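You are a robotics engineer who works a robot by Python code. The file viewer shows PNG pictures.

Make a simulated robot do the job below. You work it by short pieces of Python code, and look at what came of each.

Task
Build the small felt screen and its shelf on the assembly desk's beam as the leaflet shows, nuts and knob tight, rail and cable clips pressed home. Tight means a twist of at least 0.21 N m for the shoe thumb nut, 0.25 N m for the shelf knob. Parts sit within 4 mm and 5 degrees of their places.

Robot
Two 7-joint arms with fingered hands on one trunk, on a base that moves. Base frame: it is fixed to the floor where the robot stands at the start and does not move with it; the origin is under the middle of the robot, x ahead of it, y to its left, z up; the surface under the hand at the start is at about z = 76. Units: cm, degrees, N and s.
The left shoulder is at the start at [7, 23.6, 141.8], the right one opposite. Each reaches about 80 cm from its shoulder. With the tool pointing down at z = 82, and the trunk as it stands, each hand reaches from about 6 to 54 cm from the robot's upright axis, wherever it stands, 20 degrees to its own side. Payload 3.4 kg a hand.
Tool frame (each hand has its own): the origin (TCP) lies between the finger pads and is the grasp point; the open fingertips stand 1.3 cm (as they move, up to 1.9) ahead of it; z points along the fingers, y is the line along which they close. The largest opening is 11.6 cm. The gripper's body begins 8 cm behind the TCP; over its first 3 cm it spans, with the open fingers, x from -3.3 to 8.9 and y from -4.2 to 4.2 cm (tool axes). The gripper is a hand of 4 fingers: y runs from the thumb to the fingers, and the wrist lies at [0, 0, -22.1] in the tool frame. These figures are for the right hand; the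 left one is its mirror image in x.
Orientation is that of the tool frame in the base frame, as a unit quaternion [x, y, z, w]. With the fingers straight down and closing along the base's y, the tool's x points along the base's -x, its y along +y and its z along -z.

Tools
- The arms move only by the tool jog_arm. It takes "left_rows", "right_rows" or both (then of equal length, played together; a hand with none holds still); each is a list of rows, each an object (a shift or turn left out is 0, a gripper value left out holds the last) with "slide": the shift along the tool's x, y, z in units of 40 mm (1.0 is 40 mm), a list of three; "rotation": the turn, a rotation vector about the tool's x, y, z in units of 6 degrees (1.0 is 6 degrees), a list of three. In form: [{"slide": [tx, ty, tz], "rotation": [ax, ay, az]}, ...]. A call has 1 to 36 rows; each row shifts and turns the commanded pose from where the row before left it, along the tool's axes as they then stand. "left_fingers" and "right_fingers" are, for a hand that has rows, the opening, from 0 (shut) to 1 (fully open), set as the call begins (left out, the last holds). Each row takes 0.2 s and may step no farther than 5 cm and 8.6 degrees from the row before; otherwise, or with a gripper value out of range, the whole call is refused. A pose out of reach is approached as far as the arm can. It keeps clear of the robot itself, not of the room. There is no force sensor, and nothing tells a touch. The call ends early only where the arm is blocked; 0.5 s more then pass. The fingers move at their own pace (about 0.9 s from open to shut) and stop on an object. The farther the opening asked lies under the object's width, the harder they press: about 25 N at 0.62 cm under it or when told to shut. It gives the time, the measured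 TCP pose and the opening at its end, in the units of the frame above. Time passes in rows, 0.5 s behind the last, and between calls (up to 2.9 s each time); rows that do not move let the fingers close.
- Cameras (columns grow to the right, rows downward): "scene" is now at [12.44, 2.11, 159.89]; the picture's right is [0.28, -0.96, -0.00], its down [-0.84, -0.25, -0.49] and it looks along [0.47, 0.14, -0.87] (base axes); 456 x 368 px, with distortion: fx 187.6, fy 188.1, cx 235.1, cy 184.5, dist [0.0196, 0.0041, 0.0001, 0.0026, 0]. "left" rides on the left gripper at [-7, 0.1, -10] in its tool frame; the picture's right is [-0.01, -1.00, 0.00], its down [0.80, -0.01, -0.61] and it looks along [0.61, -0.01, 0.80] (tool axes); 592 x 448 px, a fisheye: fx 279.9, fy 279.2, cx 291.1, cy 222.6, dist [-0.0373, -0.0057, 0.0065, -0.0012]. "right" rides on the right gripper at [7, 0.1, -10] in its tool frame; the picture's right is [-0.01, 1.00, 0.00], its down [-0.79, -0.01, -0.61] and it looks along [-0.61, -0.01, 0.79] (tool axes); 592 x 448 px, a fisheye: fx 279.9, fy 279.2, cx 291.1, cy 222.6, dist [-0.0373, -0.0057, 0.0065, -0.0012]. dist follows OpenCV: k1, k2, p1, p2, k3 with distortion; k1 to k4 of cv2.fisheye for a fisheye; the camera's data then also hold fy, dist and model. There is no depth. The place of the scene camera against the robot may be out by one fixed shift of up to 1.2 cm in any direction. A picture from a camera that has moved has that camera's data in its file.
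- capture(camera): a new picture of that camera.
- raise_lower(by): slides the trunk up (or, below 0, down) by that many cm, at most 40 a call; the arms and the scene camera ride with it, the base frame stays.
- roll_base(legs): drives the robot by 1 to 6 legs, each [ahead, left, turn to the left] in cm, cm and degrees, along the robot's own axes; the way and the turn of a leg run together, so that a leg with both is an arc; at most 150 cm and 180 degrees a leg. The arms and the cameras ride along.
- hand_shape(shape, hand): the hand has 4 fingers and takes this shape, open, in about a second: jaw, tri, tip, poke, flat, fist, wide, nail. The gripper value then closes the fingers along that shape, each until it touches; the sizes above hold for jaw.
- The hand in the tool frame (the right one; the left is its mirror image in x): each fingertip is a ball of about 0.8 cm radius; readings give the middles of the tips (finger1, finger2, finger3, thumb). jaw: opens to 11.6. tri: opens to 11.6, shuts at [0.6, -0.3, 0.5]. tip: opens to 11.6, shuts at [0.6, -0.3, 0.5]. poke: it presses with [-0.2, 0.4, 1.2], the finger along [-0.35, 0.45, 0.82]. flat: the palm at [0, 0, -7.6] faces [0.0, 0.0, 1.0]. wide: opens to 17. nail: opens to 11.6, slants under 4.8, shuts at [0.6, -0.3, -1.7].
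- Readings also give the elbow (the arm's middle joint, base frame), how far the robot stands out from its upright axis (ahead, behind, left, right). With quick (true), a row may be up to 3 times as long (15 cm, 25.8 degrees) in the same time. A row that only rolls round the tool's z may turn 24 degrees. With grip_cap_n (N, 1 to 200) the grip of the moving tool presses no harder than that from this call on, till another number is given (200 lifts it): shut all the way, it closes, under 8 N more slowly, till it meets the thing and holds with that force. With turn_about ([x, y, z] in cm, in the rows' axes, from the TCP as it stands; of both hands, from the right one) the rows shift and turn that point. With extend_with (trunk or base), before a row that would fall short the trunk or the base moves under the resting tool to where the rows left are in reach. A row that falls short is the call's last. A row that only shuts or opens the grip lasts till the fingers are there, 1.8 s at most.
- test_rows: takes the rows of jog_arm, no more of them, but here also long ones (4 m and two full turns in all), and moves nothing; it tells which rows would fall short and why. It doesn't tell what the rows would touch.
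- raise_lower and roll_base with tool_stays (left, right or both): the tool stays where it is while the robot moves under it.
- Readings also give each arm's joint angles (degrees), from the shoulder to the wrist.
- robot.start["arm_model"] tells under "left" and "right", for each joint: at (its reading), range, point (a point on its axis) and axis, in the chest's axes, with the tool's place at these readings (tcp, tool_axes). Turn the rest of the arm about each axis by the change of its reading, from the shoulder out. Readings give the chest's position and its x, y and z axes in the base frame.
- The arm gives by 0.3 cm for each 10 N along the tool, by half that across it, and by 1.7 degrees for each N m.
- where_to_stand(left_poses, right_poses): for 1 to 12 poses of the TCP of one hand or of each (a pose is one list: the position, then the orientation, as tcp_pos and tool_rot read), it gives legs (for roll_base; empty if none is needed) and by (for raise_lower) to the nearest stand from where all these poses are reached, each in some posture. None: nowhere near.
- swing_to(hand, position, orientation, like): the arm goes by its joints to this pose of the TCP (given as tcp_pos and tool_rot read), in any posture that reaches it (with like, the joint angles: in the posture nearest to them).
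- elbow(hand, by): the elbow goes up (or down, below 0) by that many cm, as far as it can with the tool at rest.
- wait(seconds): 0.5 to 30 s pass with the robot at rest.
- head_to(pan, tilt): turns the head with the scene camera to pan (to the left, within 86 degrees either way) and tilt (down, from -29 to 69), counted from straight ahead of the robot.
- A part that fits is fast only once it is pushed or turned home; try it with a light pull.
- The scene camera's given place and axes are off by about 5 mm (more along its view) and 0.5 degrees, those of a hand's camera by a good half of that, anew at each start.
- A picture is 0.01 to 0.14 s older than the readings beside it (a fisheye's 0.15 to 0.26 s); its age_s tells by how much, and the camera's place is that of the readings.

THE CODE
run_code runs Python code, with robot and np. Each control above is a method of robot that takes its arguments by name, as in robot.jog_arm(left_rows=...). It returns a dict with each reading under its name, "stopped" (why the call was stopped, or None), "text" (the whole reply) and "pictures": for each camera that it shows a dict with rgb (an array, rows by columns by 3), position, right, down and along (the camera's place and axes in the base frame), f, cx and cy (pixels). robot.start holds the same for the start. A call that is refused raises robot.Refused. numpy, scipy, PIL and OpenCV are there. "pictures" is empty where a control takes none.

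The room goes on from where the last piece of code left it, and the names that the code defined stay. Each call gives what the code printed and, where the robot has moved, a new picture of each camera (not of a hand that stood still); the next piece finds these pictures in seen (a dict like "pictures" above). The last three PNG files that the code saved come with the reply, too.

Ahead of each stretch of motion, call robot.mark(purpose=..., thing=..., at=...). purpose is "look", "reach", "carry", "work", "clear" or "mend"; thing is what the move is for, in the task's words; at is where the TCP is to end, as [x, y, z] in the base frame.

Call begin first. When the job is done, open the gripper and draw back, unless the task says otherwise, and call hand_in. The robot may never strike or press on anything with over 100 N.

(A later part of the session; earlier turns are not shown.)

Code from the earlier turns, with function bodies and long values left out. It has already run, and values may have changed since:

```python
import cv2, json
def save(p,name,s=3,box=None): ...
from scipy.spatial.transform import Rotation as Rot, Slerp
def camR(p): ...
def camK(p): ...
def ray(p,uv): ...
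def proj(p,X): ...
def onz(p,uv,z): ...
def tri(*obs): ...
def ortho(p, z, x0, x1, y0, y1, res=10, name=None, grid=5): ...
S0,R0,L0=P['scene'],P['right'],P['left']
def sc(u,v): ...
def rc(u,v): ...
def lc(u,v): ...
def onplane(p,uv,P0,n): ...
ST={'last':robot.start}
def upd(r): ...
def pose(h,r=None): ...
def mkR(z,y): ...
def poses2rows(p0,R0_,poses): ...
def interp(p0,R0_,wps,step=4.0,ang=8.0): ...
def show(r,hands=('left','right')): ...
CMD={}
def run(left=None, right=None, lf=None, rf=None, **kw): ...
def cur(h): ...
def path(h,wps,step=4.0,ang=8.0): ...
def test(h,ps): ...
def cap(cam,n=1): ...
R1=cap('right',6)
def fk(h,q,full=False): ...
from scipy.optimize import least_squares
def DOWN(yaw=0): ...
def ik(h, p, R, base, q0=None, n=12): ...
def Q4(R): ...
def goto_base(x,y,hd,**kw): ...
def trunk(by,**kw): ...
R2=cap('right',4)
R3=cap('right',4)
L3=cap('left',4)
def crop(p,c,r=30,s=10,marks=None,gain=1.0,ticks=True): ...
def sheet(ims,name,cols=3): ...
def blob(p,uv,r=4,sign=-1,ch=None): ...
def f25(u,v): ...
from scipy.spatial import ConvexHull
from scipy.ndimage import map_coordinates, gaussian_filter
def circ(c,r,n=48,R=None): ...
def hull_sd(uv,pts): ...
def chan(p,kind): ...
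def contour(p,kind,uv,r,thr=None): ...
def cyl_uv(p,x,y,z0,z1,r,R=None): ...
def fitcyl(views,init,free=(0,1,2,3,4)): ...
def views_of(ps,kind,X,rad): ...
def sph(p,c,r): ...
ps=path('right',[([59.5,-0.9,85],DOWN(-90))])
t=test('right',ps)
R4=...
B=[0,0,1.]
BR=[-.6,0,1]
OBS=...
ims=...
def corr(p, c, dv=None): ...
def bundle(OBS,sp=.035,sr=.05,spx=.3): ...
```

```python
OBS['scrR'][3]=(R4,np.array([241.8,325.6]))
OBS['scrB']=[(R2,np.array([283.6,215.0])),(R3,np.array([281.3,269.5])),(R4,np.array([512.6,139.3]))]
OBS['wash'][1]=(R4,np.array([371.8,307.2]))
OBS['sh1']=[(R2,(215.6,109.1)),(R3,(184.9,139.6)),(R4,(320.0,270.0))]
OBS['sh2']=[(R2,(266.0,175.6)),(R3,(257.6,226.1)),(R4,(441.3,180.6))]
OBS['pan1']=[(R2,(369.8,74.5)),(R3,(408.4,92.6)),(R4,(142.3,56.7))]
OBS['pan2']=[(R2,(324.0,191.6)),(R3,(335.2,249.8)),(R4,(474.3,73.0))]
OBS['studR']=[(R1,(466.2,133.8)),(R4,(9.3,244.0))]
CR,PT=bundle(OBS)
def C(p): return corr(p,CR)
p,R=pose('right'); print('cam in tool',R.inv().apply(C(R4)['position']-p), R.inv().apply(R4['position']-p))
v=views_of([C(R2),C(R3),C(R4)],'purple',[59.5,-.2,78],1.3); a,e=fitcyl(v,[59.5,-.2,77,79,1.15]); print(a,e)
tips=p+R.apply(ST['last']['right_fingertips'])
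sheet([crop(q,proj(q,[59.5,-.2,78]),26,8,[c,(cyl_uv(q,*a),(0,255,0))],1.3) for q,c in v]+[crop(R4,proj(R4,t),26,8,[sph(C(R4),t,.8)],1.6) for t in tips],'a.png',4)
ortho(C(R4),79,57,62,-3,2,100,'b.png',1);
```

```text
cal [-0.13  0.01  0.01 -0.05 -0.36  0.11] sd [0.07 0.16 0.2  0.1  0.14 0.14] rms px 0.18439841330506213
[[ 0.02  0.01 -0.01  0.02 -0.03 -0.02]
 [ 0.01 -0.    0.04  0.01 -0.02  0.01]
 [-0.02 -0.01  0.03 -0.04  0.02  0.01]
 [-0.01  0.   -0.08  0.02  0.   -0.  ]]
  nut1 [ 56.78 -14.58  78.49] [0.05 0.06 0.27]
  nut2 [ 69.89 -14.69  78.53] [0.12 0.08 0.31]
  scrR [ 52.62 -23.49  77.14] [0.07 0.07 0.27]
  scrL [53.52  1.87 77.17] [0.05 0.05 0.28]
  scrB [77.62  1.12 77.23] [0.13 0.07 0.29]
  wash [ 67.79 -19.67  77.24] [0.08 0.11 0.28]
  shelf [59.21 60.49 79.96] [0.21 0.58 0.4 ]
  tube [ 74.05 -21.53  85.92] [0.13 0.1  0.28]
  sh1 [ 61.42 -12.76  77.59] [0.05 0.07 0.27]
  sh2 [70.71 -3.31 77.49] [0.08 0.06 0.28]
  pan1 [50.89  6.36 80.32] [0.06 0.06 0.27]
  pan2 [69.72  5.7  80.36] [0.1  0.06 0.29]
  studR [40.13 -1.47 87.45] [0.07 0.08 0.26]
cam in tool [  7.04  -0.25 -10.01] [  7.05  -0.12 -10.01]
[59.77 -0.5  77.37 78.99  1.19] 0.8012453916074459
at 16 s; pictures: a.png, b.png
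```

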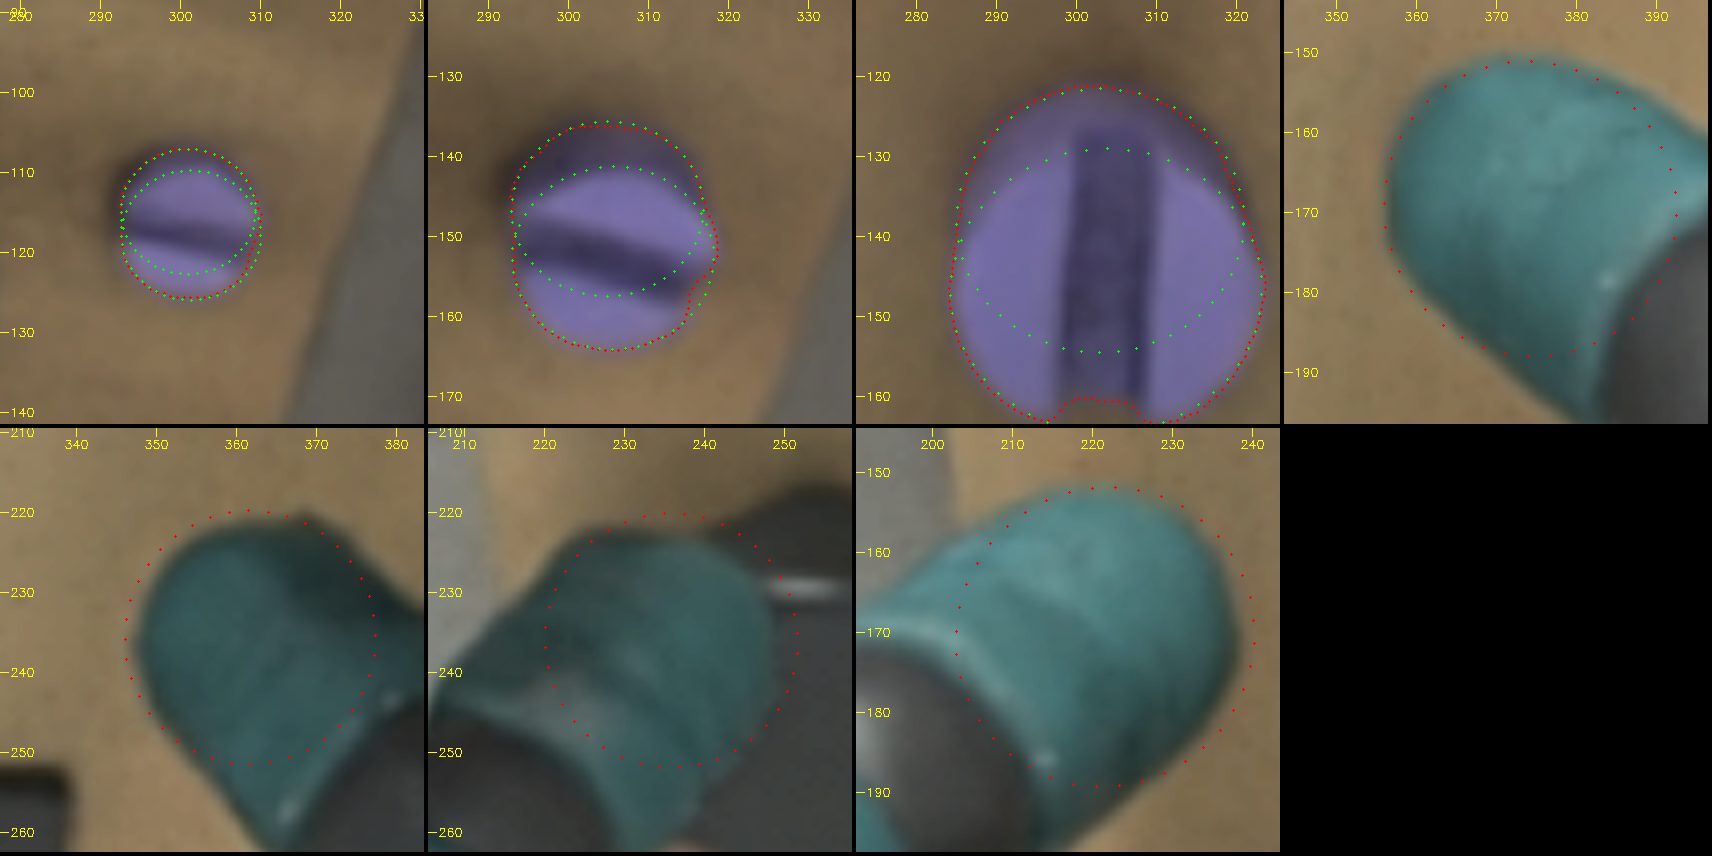

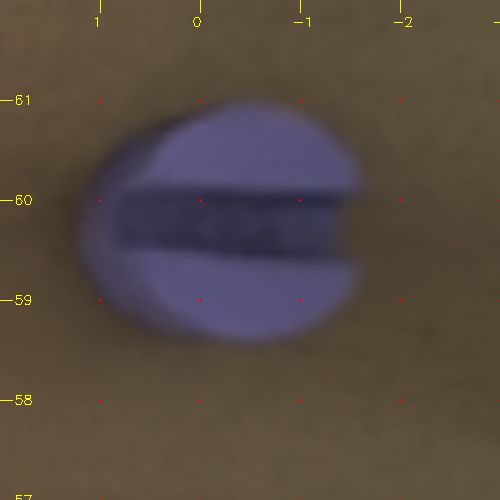

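```python
c=robot.capture(camera='right'); print(c.keys())
p,R=pose('right'); print(R.inv().apply(c['pictures']['right']['position']-p))
for nm,q in (('R0',R0),): print(Rot.from_quat(robot.start['right_tool_rot']).inv().apply(q['position']-np.array(robot.start['right_tcp_pos'])), Rot.from_quat(robot.start['right_tool_rot']).inv().as_matrix()@camR(q))
print((R.inv().as_matrix()@camR(c['pictures']['right'])).round(4).tolist())
Qc=DOWN(-92); clip1=np.array([59.77,-0.5,0]); tcp=clip1+Qc.apply([1.9,0,0])
robot.mark(purpose='reach',thing='cable clip',at=[tcp[0],tcp[1],78.8])
r=run(right=path('right',[([tcp[0],tcp[1],82.5],Qc,2),([tcp[0],tcp[1],78.8],Qc,1.3)]),rf=0.32); print(r['right_fingertips'])
R5=cap('right',3); save(R5,'a.png',4,(170,110,420,310))
p,R=pose('right'); print(R.inv().apply(R5['position']-p))
```

```text
dict_keys(['stopped', 'text', 'taken', 'pictures'])
[  7.05  -0.12 -10.01]
[  6.9    0.09 -10.04] [[-0.01 -0.79 -0.61]
 [ 1.   -0.01 -0.01]
 [-0.   -0.61  0.79]]
[[-0.0086, -0.7946, -0.607], [0.9999, -0.006, -0.0062], [0.0013, -0.607, 0.7947]]
right at [59.6   1.11 78.68] err [-0.24 -0.29 -0.12] roterr [ 0.08  0.08 -0.11] w 3.66 q [7.0, 13.2, -18.6, 89.9, 14.9, -92.3, 35.0]
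[[1.95, 2.62, 0.51], [-1.92, 2.58, 0.49], [-1.88, -2.54, 0.52], [1.88, -2.57, 0.5]]
[  6.99   0.17 -10.22]
at 17 s; pictures: scene, right, a.png
```

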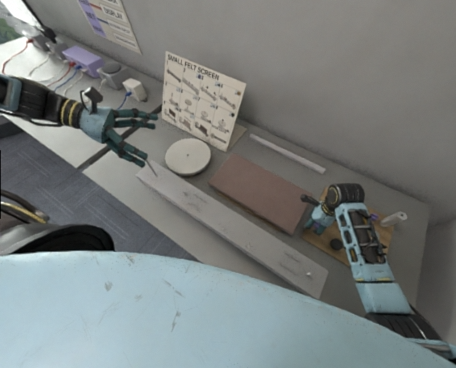

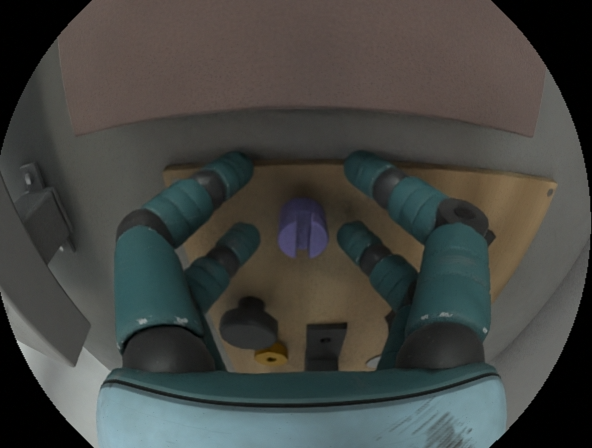

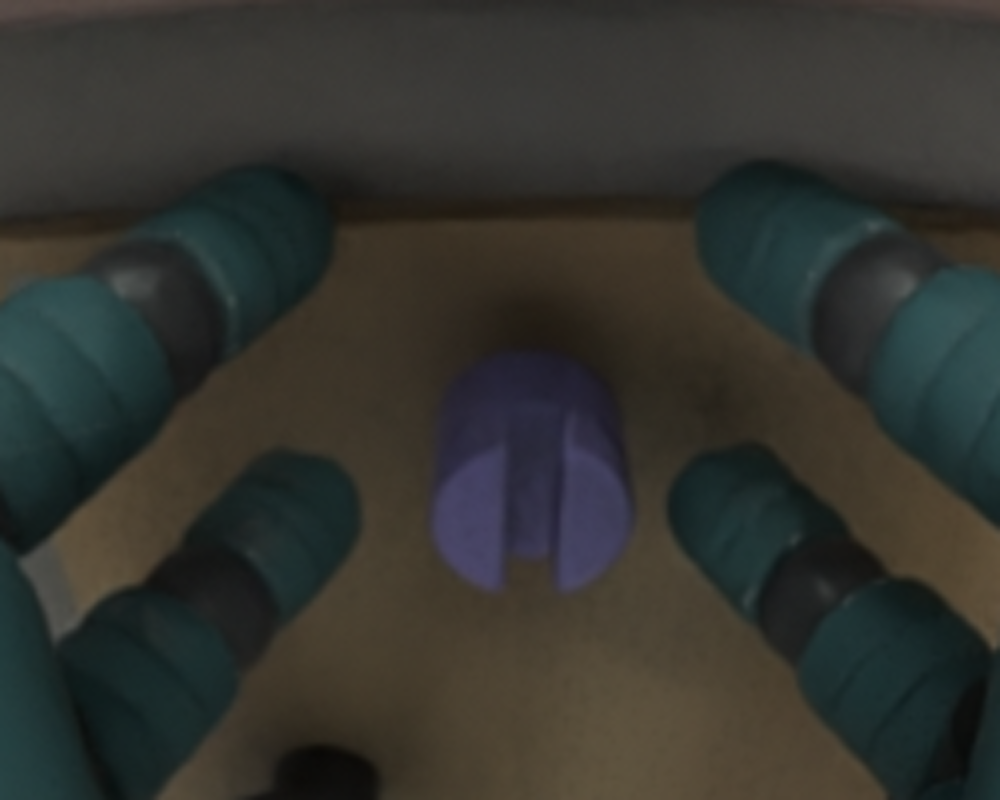

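```python
p,R=pose('right')
print(r['pictures'].keys())
for q in list(r['pictures'].values())+[seen['right'],R5,cap('right')]:
    if q['model']=='fisheye': print(q['position'],R.inv().apply(q['position']-p),q['age_s'],q['along'].round(4).tolist())
CAMT=np.array([7,.1,-10.])
RCT=np.array([[-0.0086,-0.7946,-0.607],[0.9999,-0.006,-0.0062],[0.0013,-0.607,0.7947]])
def tcp_from(q,h='right'):
    Rt=Rot.from_matrix(camR(q)@RCT.T); return q['position']-Rt.apply(CAMT),Rt
print(tcp_from(R5)[0],tcp_from(seen['right'])[0],CMD['right'][0])
for q in (R5,seen['right']):
    v=views_of([C(q)],'purple',[59.77,-.5,78],1.3)
    print(fitcyl(v,[59.77,-.5,77.1,79,1.15],(0,1,3,4)))
v=views_of([C(R4),C(R5)],'purple',[59.77,-.5,78],1.3); print(fitcyl(v,[59.77,-.5,77.1,79,1.15]))
print(robot.test_rows(right_rows=[{'slide':[0,0,0]}])['text'])
```

```text
dict_keys([])
[60.04  8.07 88.91] [  6.99   0.17 -10.22] 0.169 [-0.0295, -0.606, -0.7949]
[60.04  8.07 88.91] [  6.99   0.17 -10.22] 0.169 [-0.0295, -0.606, -0.7949]
[60.04  8.07 88.91] [  6.99   0.17 -10.22] 0.169 [-0.0295, -0.606, -0.7949]
[59.67  1.08 78.91] [59.67  1.08 78.91] [59.84  1.4  78.8 ]
(array([59.94, -0.55, 77.1 , 79.01,  1.19]), np.float64(2.492248888816968))
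(array([59.94, -0.55, 77.1 , 79.01,  1.19]), np.float64(2.546659161004527))
(array([59.92, -0.48, 77.21, 79.04,  1.19]), np.float64(2.2428775079490686))
every row is in reach
right fingertips at the last pose, as now bent (base frame): [[62.3, 3.0, 78.3], [62.2, -0.8, 78.3], [57.0, -0.6, 78.3], [57.1, 3.2, 78.3]]
at 17 s; pictures: scene
```

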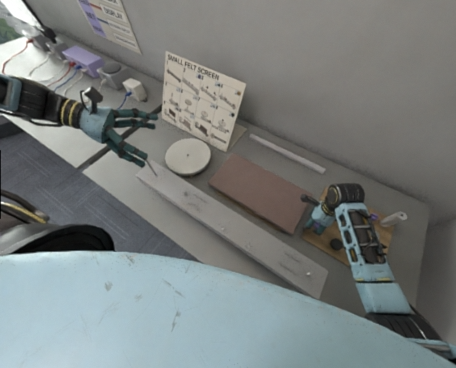

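```python
import re
def cmdpose(h,verbose=True):
    # commanded TCP as test_rows reports it (mean of the four tips)
    t=robot.test_rows(**{h+'_rows':[{'slide':[0,0,0]}]})['text']
    tips=np.array(json.loads(re.search(r'base frame\): (\[\[.*?\]\])',t).group(1)))
    R=cur(h)[1]; return tips.mean(0)-R.apply(np.mean(ST['last'][h+'_fingertips'],0))
print('cmd',cmdpose('right'),CMD['right'][0])
def convex(c,tol=.5):
    H=ConvexHull(c); v=c[H.vertices]; d=np.min(np.linalg.norm(c[:,None]-v[None],axis=2),1)
    return c[(hull_sd(c,c)>-tol)&(d<2.5)]
def toolcam(q,h='right'):
    # the same picture, with the camera placed in a frame where the tool points down from the origin (yaw 0: X=-x_tool, Y=y_tool, Z=-z_tool)
    o=dict(q); D=DOWN(); o['position']=D.apply(CAMT); M=D.as_matrix()@RCT; o['right'],o['down'],o['along']=M.T; return corr(o,CR)
def inhand(q,kind,init,free,rad=None):
    t=toolcam(q); X=[init[0],init[1],(init[2]+init[3])/2]
    v=[(a,convex(c)) for a,c in views_of([t],kind,X,rad or init[4]*1.15)]
    a,e=fitcyl(v,init,free); return a,e,crop(t,proj(t,X),40,7,[v[0][1],(cyl_uv(t,*a),(0,255,0))],1.8)
a,e,im=inhand(R5,'purple',[1.6,.3,-1.7,.2,1.19],(0,1,2,3)); print(a,e)
v=[(q,convex(c)) for q,c in views_of([C(R4)],'purple',[59.77,-.5,78],1.3)]; print(fitcyl(v,[59.77,-.5,77.1,79,1.15],(0,1,3,4)))
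p,R=cur('right')
r=run(right=[(p+[.27,.30,0],R)]*2)
print('cmd',cmdpose('right'),CMD['right'][0])
R6=cap('right',3); print(tcp_from(R6)[0])
a,e,im2=inhand(R6,'purple',[1.9,0,-1.7,.2,1.19],(0,1,2,3)); print(a,e)
sheet([im,im2],'a.png',2)
```

```text
cmd [59.63  1.19 78.8 ] [59.84  1.4  78.8 ]
[ 1.6   0.33 -1.78  0.17  1.19] 0.2167284054309141
(array([59.77, -0.57, 77.1 , 78.86,  1.2 ]), np.float64(0.3033491914761288))
right at [59.93  1.44 78.83] err [-0.18 -0.26  0.03] roterr [ 0.08  0.08 -0.11] w 3.66 q [7.7, 12.8, -18.9, 89.2, 14.7, -92.4, 35.1]
cmd [59.93  1.49 78.8 ] [60.11  1.7  78.8 ]
[59.91  1.58 78.83]
[ 1.93  0.12 -1.83  0.15  1.19] 0.2645797960921187
at 18 s; pictures: scene, right, a.png
```

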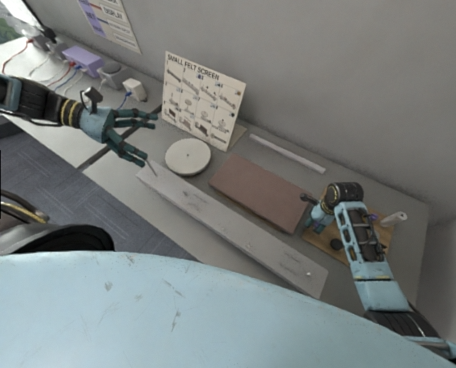

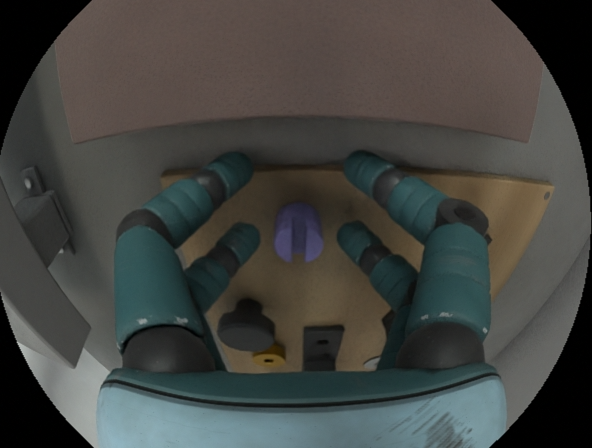

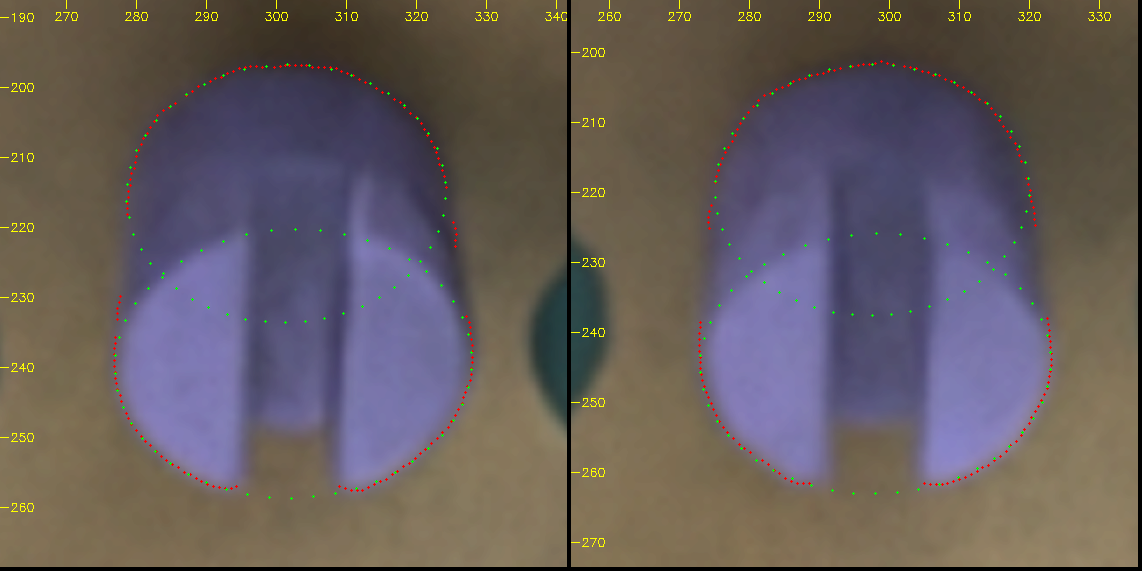

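```python
def sync(h):
    R=cur(h)[1]; CMD[h]=(cmdpose(h),R)
sync('right')
p,R=cur('right')
r=run(right=[(p,R)]*2,rf=0.135); print(r['right_fingertips'])
Rg=cap('right',2)
robot.mark(purpose='carry',thing='cable clip',at=[38.2,18,88])
r=run(right=path('right',[(p+[0,0,2],R,1),(p+[0,0,5],R,3)])); print(r['right_fingertips'])
R7=cap('right',3); save(R7,'a.png',5,(190,130,410,300))
ims=[]
for q in (Rg,R7):
    a,e,im=inhand(q,'purple',[1.9,0,-1.8,.15,1.19],(0,1,2,3)); print(a,e); ims.append(im)
sheet(ims,'b.png',2)
```

```text
right at [59.96  1.42 78.83] err [ 0.03 -0.07  0.03] roterr [ 0.08  0.08 -0.11] w 1.64 q [7.8, 12.8, -18.8, 89.1, 14.7, -92.3, 35.0]
[[1.9, 1.04, 0.28], [-1.87, 1.81, 0.52], [-1.85, -1.79, 0.48], [1.85, -1.42, 0.4]]
right at [60.04  1.54 83.76] err [ 0.11  0.05 -0.04] roterr [ 0.08  0.08 -0.11] w 1.63 q [8.3, 13.7, -17.5, 97.8, 15.9, -101.2, 36.0]
[[1.95, 1.61, 0.46], [-1.87, 1.81, 0.52], [-1.85, -1.79, 0.48], [1.88, -1.6, 0.55]]
[ 2.3   0.15 -2.07 -0.06  1.19] 0.24848665802699782
[ 1.9   0.15 -1.69  0.15  1.19] 0.5401003235926451
at 21 s; pictures: scene, right, a.png, b.png
```

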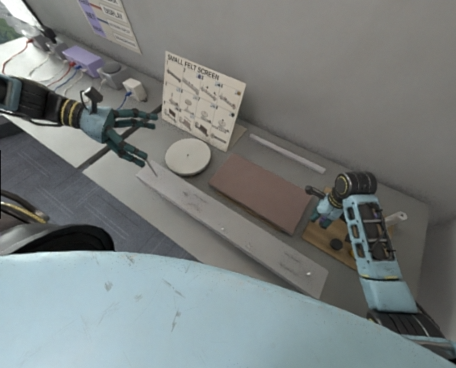

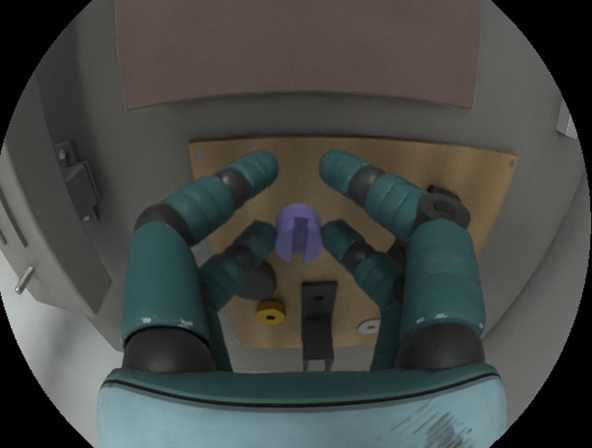

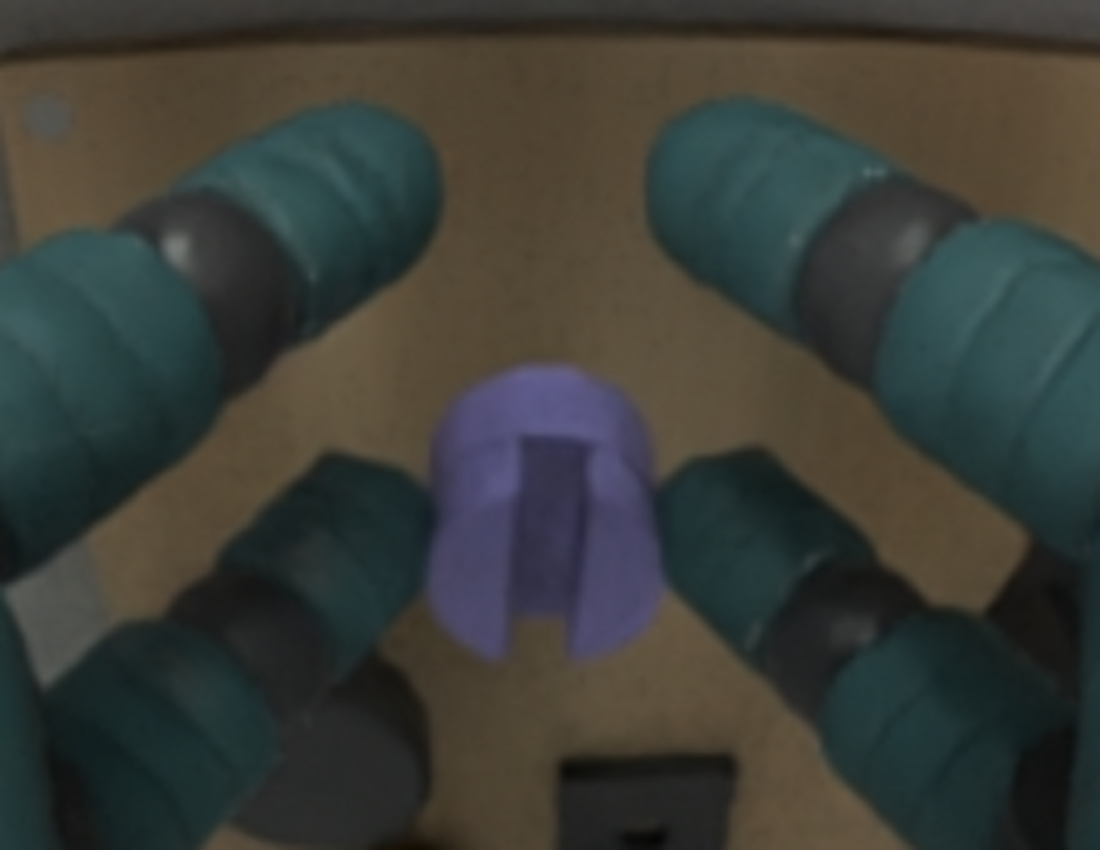

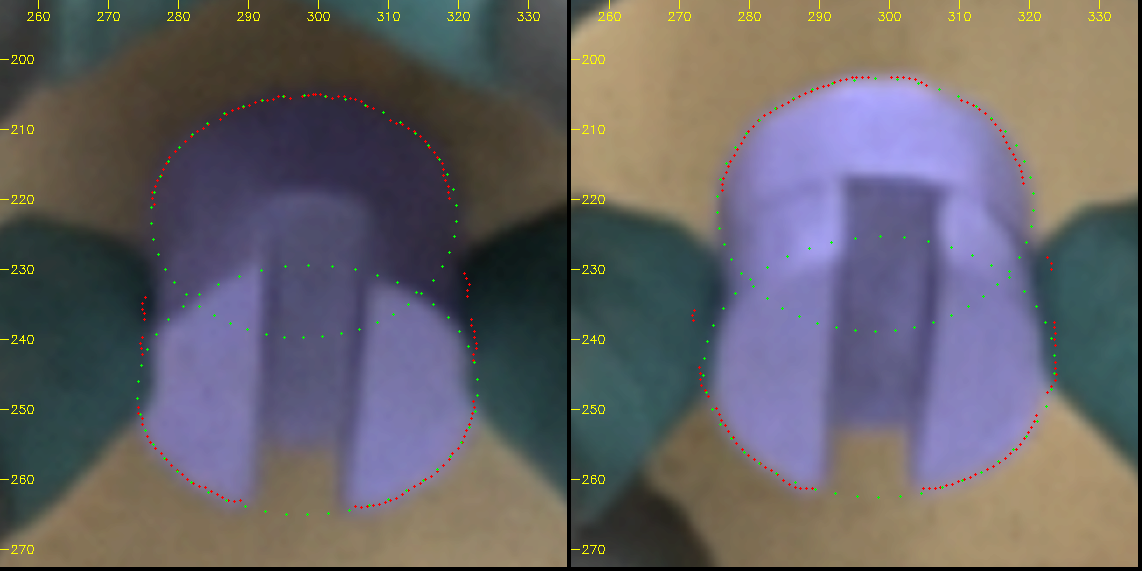

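```python
pin1,_=tri((C(R1),(542.3,132.5)),(C(R2),(483.6,27.5)),(L0,lc(765,396))); print(pin1,_)
pin2,_=tri((C(R1),rc(1234,336)),(C(R2),f25(1324,169)),(L0,lc(590,390))); print(pin2,_)
def snap(h='right',n=3):
    # picture, placed by the mean of commanded pose and readings, with the mount corrected
    q=cap(h,n); p,R=pose(h); pc,Rc=tcp_from(q); pm=cur(h)[0]
    P_=(p+pc)/2
    if np.linalg.norm(P_-pm)<.25: P_=.5*P_+.5*pm
    q['position']=P_+Rc.apply(CAMT); q['tcp']=P_; q['R']=Rc; q['raw']=dict(q)
    o=corr(q,CR); return o
ps=path('right',[([55,4,92],Qc),([41,13,93],Qc)])
t=test('right',ps)
if 'every row' in t:
    r=run(right=ps); print(cmdpose('right'),r['chest position'])
    A1=snap(); save(A1,'a.png',2.5)
```

```text
[37.71 17.53 84.78] [[-0.5, -0.2], [0.3, 1.5], [0.3, 1.4]]
[38.07 27.63 84.76] [[-0.0, 0.1], [-0.9, 0.9], [-0.2, 1.8]]
8 every row is in reach
right at [41.02 12.81 93.02] err [ 0.02 -0.19  0.02] roterr [ 0.    0.   -0.11] w 1.63 q [19.9, 20.7, -60.4, 126.6, 30.6, -115.2, 89.7]
[41.06 12.98 92.99] [13.83, 9.71, 128.88]
at 23 s; pictures: scene, right, a.png
```

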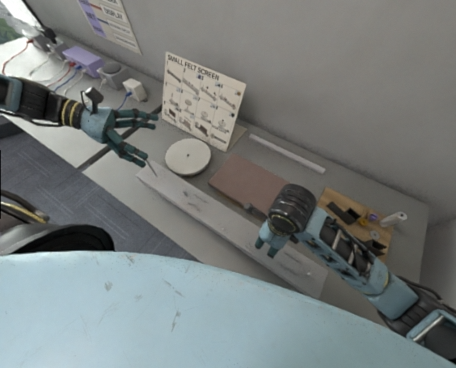

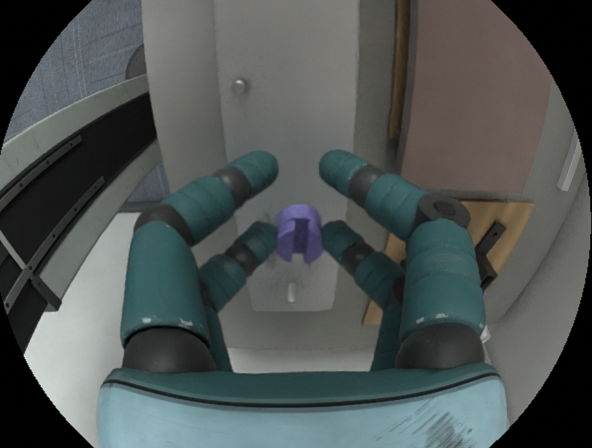

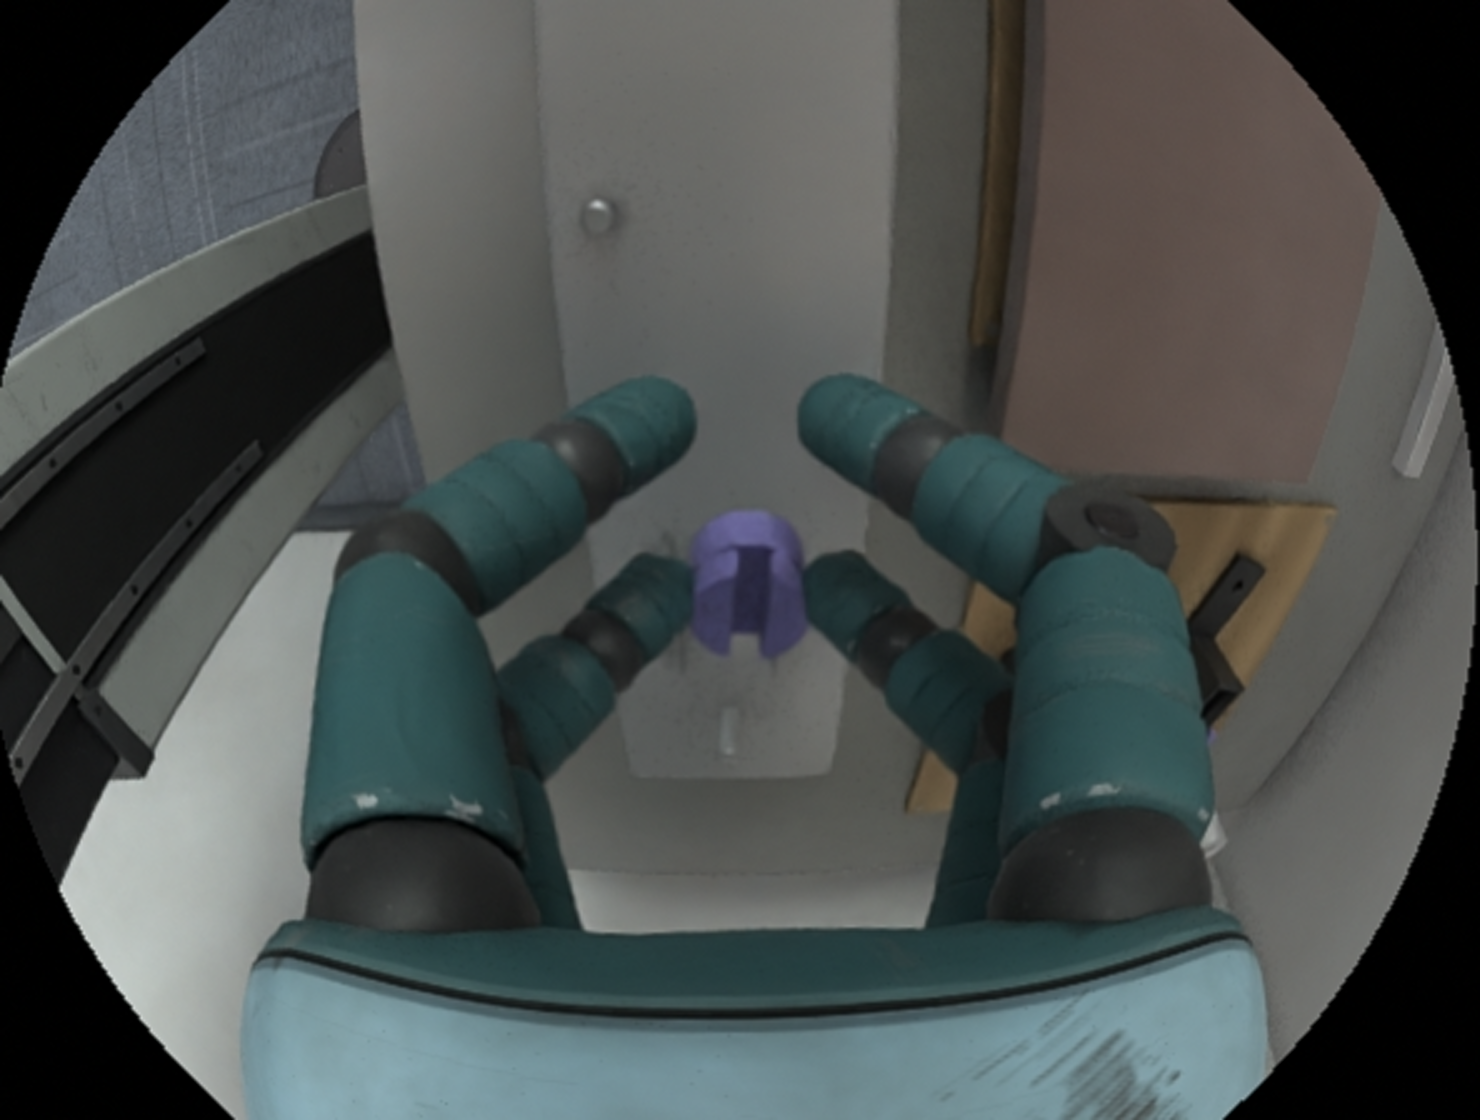

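```python
r=run(right=path('right',[([37.75,17.6,89.3],Qc,2.5)]))
A2=snap()
sheet([crop(A1,(239,86),20,12,gain=1.6),crop(A2,proj(A2,[37.7,17.3,85.2]),20,12,gain=1.6),crop(A1,(298,233),35,7,gain=1.7),crop(A2,(298,233),35,7,gain=1.7)],'a.png',2)
save(A2,'b.png',4,(170,60,430,300))
```

```text
right at [37.7  17.59 89.41] err [-0.05 -0.01  0.11] roterr [-0.08  0.08 -0.11] w 1.6 q [25.0, 14.5, -72.9, 116.7, 29.6, -108.0, 98.1]
at 24 s; pictures: scene, right, a.png, b.png
```

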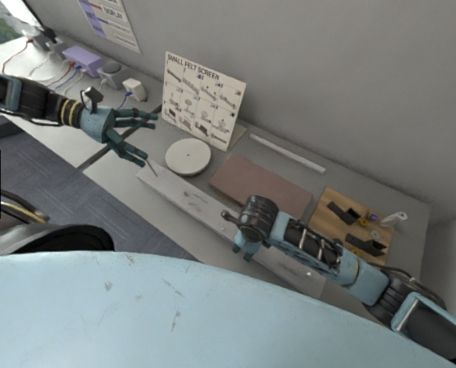

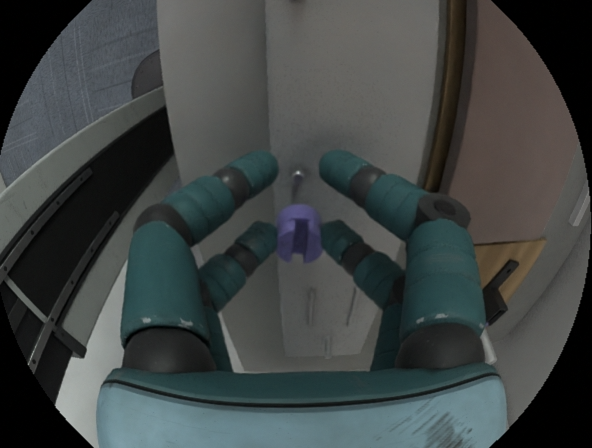

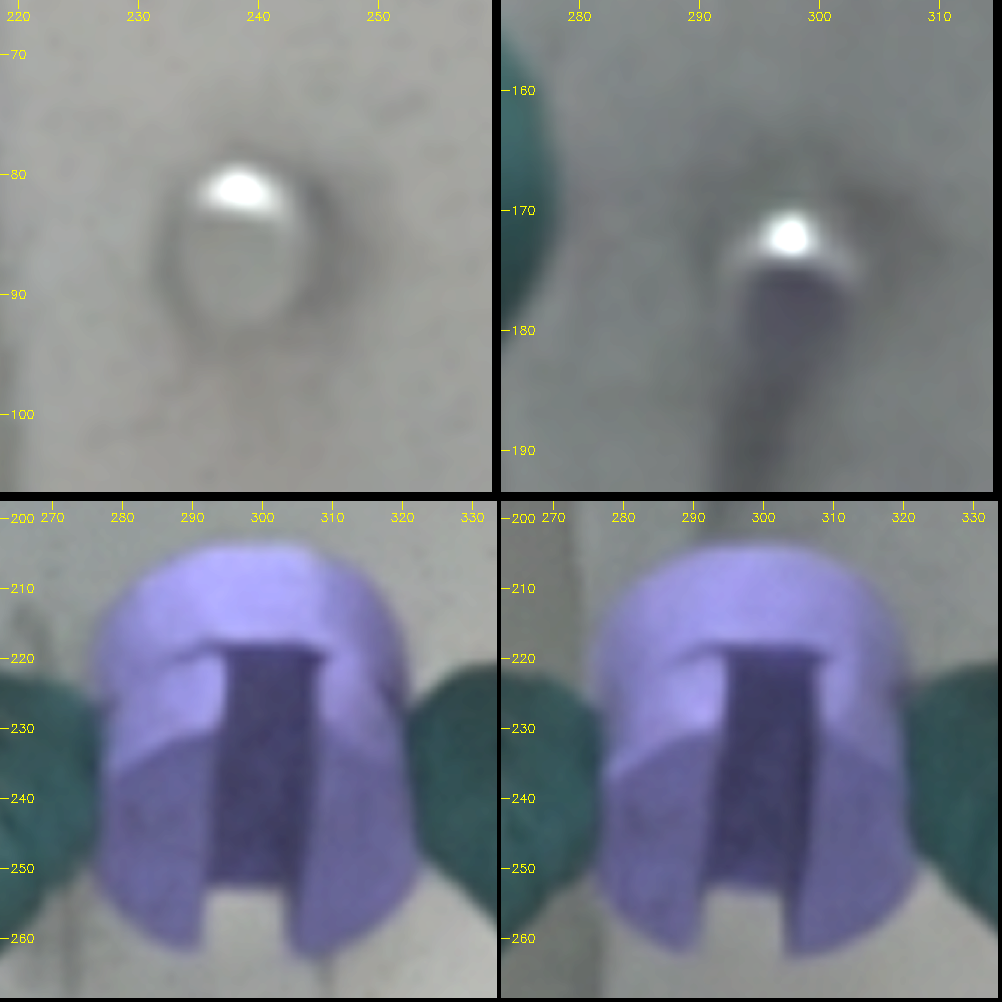

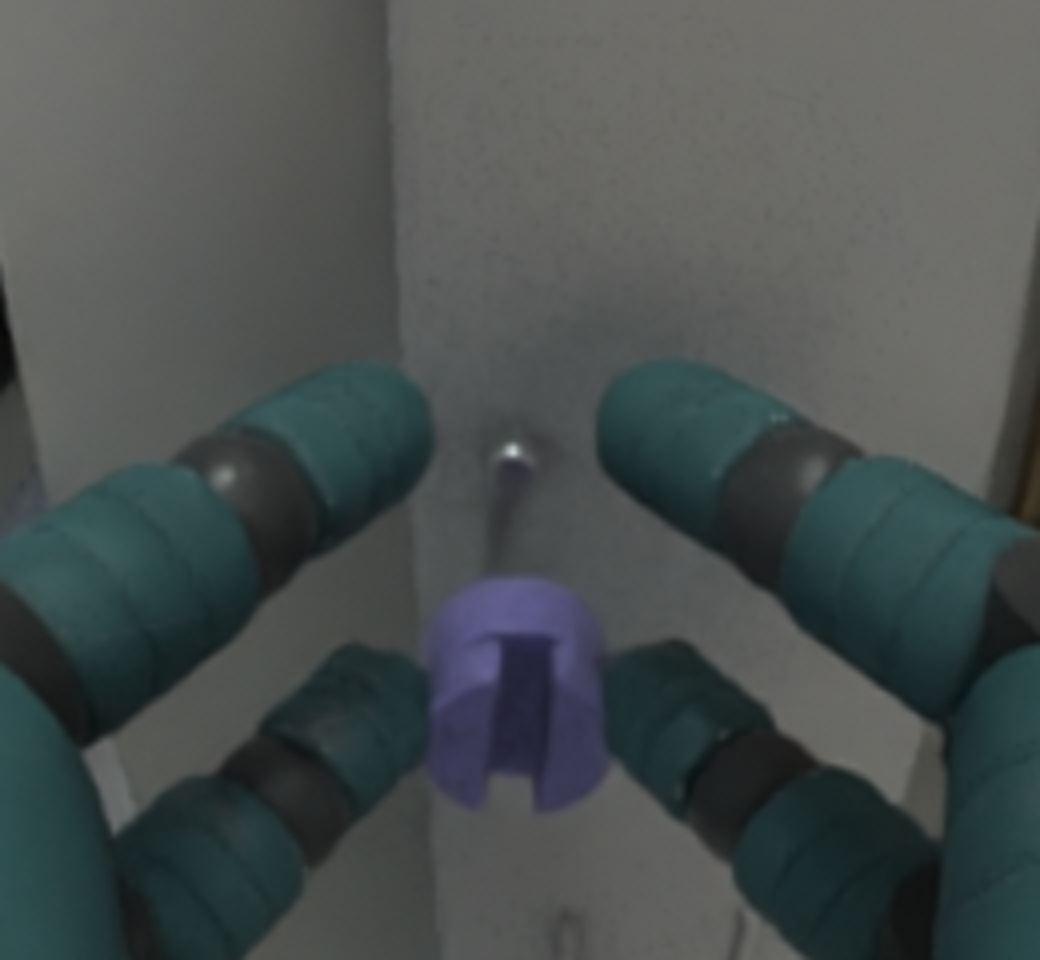

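```python
X,e=tri((A1,(238.2,87.0)),(A2,(298.2,178.8))); print('pin top',X,e, onz(A2,(298.2,178.8),85.7), onz(A1,(238.2,87.0),85.7))
pin1=X
def cyl_marks(p,x,y,z0,z1,r): return (cyl_uv(p,x,y,z0,z1,r),(0,255,0))
print('stud base',tri((C(R1),(456.3,126.0)),(C(R4),(25.0,223.0))))
print('beam corner',tri((C(R1),rc(648,372)),(C(R4),f25(218,692))))
ims=[crop(q,proj(q,X),20,10,[cyl_marks(q,X[0],X[1],84.7,X[2],.35)],1.6) for q in (A1,A2)]
for q in (R6,A2):
    t=toolcam(q); im=ortho(t,0.15,0,4,-2,2,100,None,1); ims.append(np.clip(im*1.8,0,255).astype(np.uint8))
sheet(ims,'a.png',2)
def groove(q,z,cx,cy):
    t=toolcam(q); g=q['rgb'].astype(float).mean(2); out=[]
    xs=np.linspace(cx-.7,cx+.1,9); ys=np.arange(cy-.6,cy+.6,.01)
    for x in xs:
        uv=proj(t,np.c_[np.full(len(ys),x),ys,np.full(len(ys),z)]); v=map_coordinates(g,[uv[:,1],uv[:,0]],order=3); d=np.gradient(gaussian_filter(v,3))
        out.append((ys[np.argmin(d[:60])],ys[60+np.argmax(d[60:])]))
    out=np.array(out); k=np.polyfit(xs,out.mean(1),1); return np.degrees(k[0]),np.polyval(k,cx),out.T
for q in (R6,R7,A1,A2): print(groove(q,.15,1.95,.12))
a,e,im=inhand(A2,'purple',[1.9,0,-1.82,.15,1.19],(0,1)); print(a,e)
```

```text
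pin top [37.88 17.47 86.23] [[0.6, -0.4], [-0.7, 0.4]] [37.92 17.21 85.7 ] [37.73 17.37 85.7 ]
stud base (array([39.84, -1.55, 85.14]), [[0.4, -0.1], [0.6, 0.3]])
beam corner (array([44.24, -6.3 , 85.18]), [[-0.6, 0.4], [-1.1, -0.6]])
(np.float64(-2.196338214668161), np.float64(0.13127777777777833), array([[-0.19, -0.19, -0.2 , -0.2 , -0.2 , -0.2 , -0.21, -0.22, -0.22],
       [ 0.51,  0.5 ,  0.5 ,  0.49,  0.48,  0.48,  0.48,  0.48,  0.48]]))
(np.float64(-3.9629580829882074), np.float64(0.14480555555555613), array([[-0.16, -0.16, -0.17, -0.18, -0.18, -0.19, -0.19, -0.2 , -0.23],
       [ 0.54,  0.53,  0.53,  0.52,  0.52,  0.52,  0.5 ,  0.49,  0.49]]))
(np.float64(-3.4854932537125185), np.float64(0.19619444444444506), array([[-0.1 , -0.11, -0.11, -0.13, -0.14, -0.13, -0.14, -0.14, -0.14],
       [ 0.57,  0.58,  0.58,  0.57,  0.56,  0.54,  0.54,  0.53,  0.53]]))
(np.float64(-4.058451048843343), np.float64(0.17986111111111175), array([[-0.1 , -0.1 , -0.12, -0.13, -0.15, -0.14, -0.16, -0.17, -0.19],
       [ 0.56,  0.55,  0.55,  0.54,  0.54,  0.54,  0.53,  0.54,  0.53]]))
[ 2.02  0.12 -1.82  0.15  1.19] 0.8481309364273842
at 24 s; pictures: a.png
```

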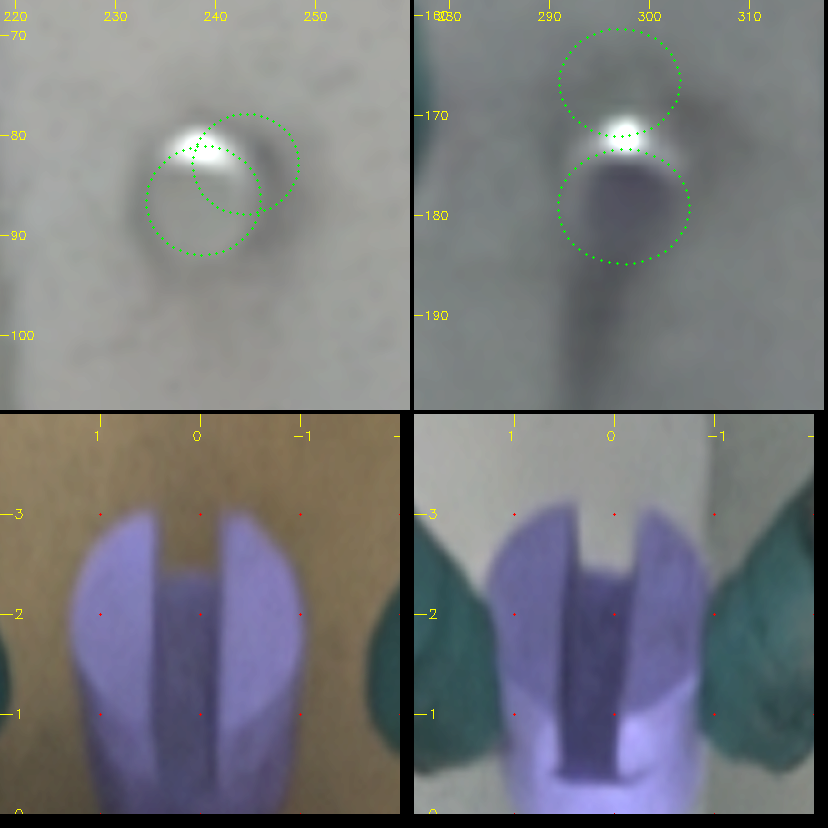

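```python
def edge_line(p,z,a,b,w=.6,n=20,sign=0,ch=None):
    # strongest step across the segment a-b in the plane z; returns the points
    g=p['rgb'].astype(float); g=g.mean(2) if ch is None else g@np.array(ch,float)
    a=np.array(a,float);b=np.array(b,float);d=(b-a)/np.linalg.norm(b-a);nr=np.array([-d[1],d[0]]);s=np.arange(-w,w,.01);out=[]
    for t in np.linspace(0,1,n):
        v=0
        for o in (-.1,0,.1):
            xy=a+(b-a)*t+d*o+s[:,None]*nr; uv=proj(p,np.c_[xy,np.full(len(s),z)]); v=v+map_coordinates(g,[uv[:,1],uv[:,0]],order=3)
        dv=np.gradient(gaussian_filter(v,4)); dv=np.abs(dv) if sign==0 else dv*sign
        out.append(a+(b-a)*t+s[np.argmax(dv)]*nr)
    return np.array(out)
def robline(P_):
    o=least_squares(lambda k:k[0]*P_[:,1]+k[1]-P_[:,0],[0,P_[:,0].mean()],loss='soft_l1',f_scale=.03); return o.x,np.degrees(np.arctan(o.x[0])),np.std(o.fun)
print(robline(edge_line(A1,85.15,(36.1,15),(36.3,22))),robline(edge_line(A1,85.15,(44.9,14),(45.2,22))),robline(edge_line(A2,85.15,(36.1,18),(36.3,26))))
rel=onz(A2,(298.2,178.8),86.2)-A2['tcp']; print('pin - tcp',rel,A2['tcp'],cur('right')[0])
save(L3,'a.png',1)
```

```text
(array([ 0.04, 35.65]), np.float64(2.2813317717064554), np.float64(0.04241289656753473)) (array([ 0.04, 44.52]), np.float64(2.1139692870758773), np.float64(0.03522652154829662)) (array([ 0.04, 35.76]), np.float64(2.092875939642652), np.float64(0.04579985909052078))
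pin - tcp [ 0.18 -0.15 -3.17] [37.74 17.63 89.37] [37.75 17.6  89.3 ]
at 24 s; pictures: a.png
```

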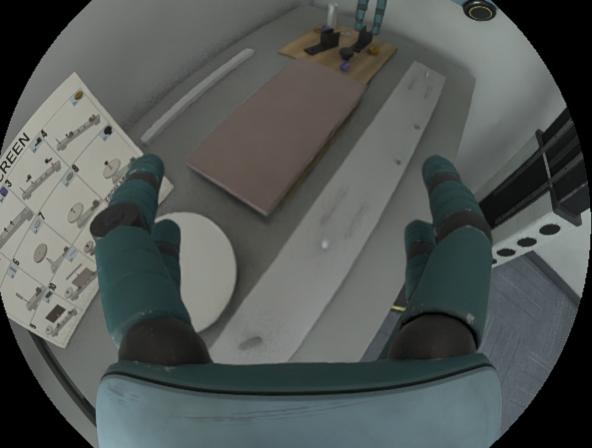

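```python
BY=-2.15; ZB=85.15
pin1=np.array([37.91,17.45,86.2])
Qp=DOWN(-89); off=Rot.from_euler('z',-89,degrees=True).apply([2.0,.15,0]); x,y=pin1[:2]-off[:2]
robot.mark(purpose='carry',thing='cable clip',at=[x,y,87.0])
r=run(right=path('right',[([x,y,88.6],Qp,1.2),([x,y,88.3],Qp,.3),([x,y,87.4],Qp,.3)])); print(r['right_fingertips'])
A3=snap()
sheet([crop(A2,(298,223),45,7,gain=1.7),crop(A3,(298,223),45,7,gain=1.7)],'a.png',2)
```

```text
right at [37.72 19.39 87.43] err [-0.01 -0.06  0.03] roterr [-0.16  0.16 -0.03] w 1.62 q [25.7, 11.3, -74.7, 110.2, 28.9, -104.6, 94.7]
[[1.95, 1.61, 0.46], [-1.9, 1.68, 0.46], [-1.96, -1.72, 0.48], [1.88, -1.6, 0.55]]
at 26 s; pictures: scene, right, a.png
```

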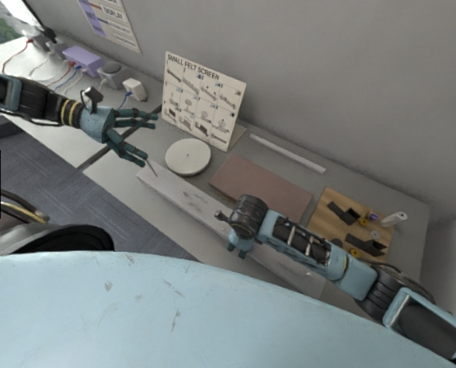

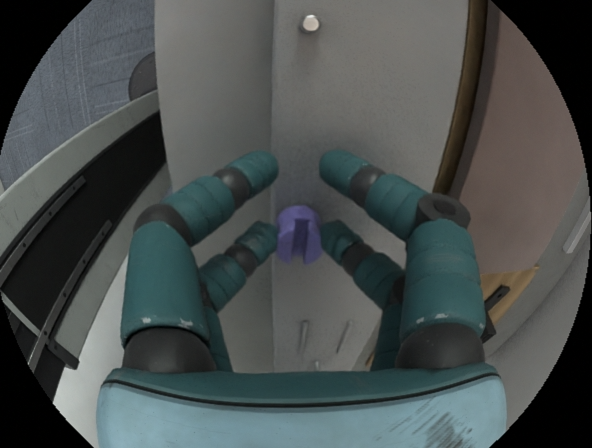

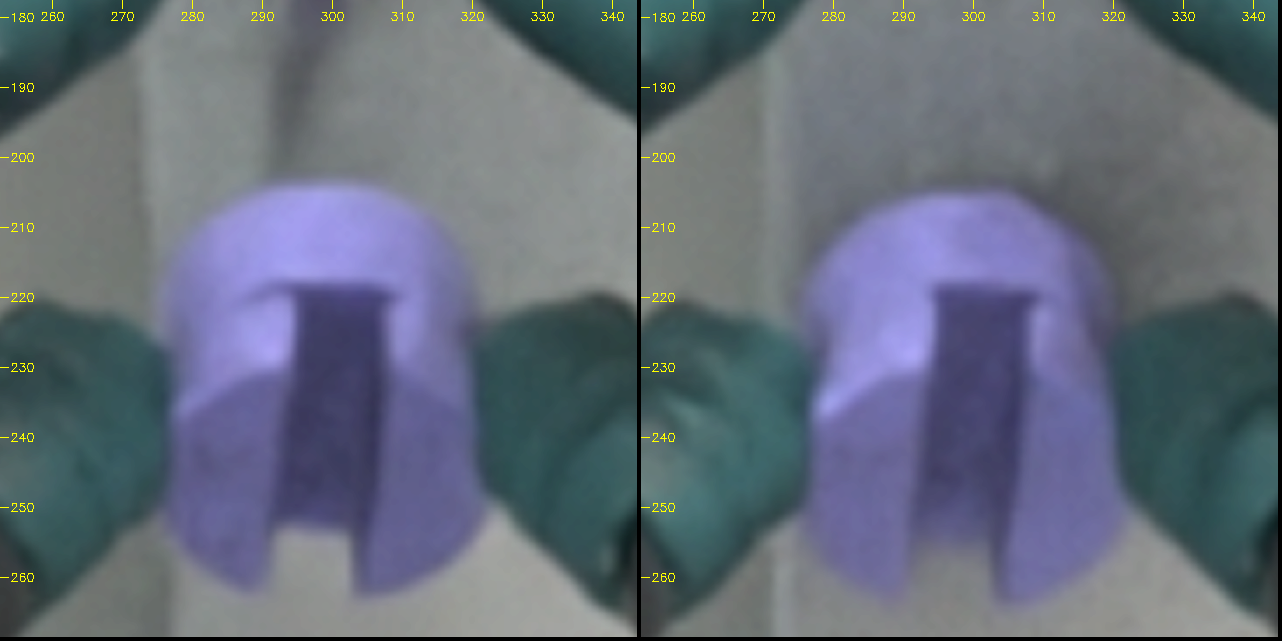

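```python
robot.mark(purpose='work',thing='cable clip',at=[x,y,86.9])
r=run(right=path('right',[([x,y,86.55],Qp,.25)])); print(r['right_fingertips'])
A4=snap(); print(A4['tcp'])
sheet([crop(A3,(298,223),45,7,gain=1.7),crop(A4,(298,223),45,7,gain=1.7)],'a.png',2)
```

```text
right at [37.73 19.35 86.93] err [ 0.   -0.1   0.38] roterr [-0.16  0.16 -0.03] w 1.63 q [25.5, 11.5, -74.9, 109.4, 28.6, -103.7, 94.4]
[[1.95, 1.61, 0.46], [-1.93, 1.57, 0.46], [-1.96, -1.72, 0.48], [1.88, -1.6, 0.55]]
[37.72 19.42 86.93]
at 27 s; pictures: scene, right, a.png
```

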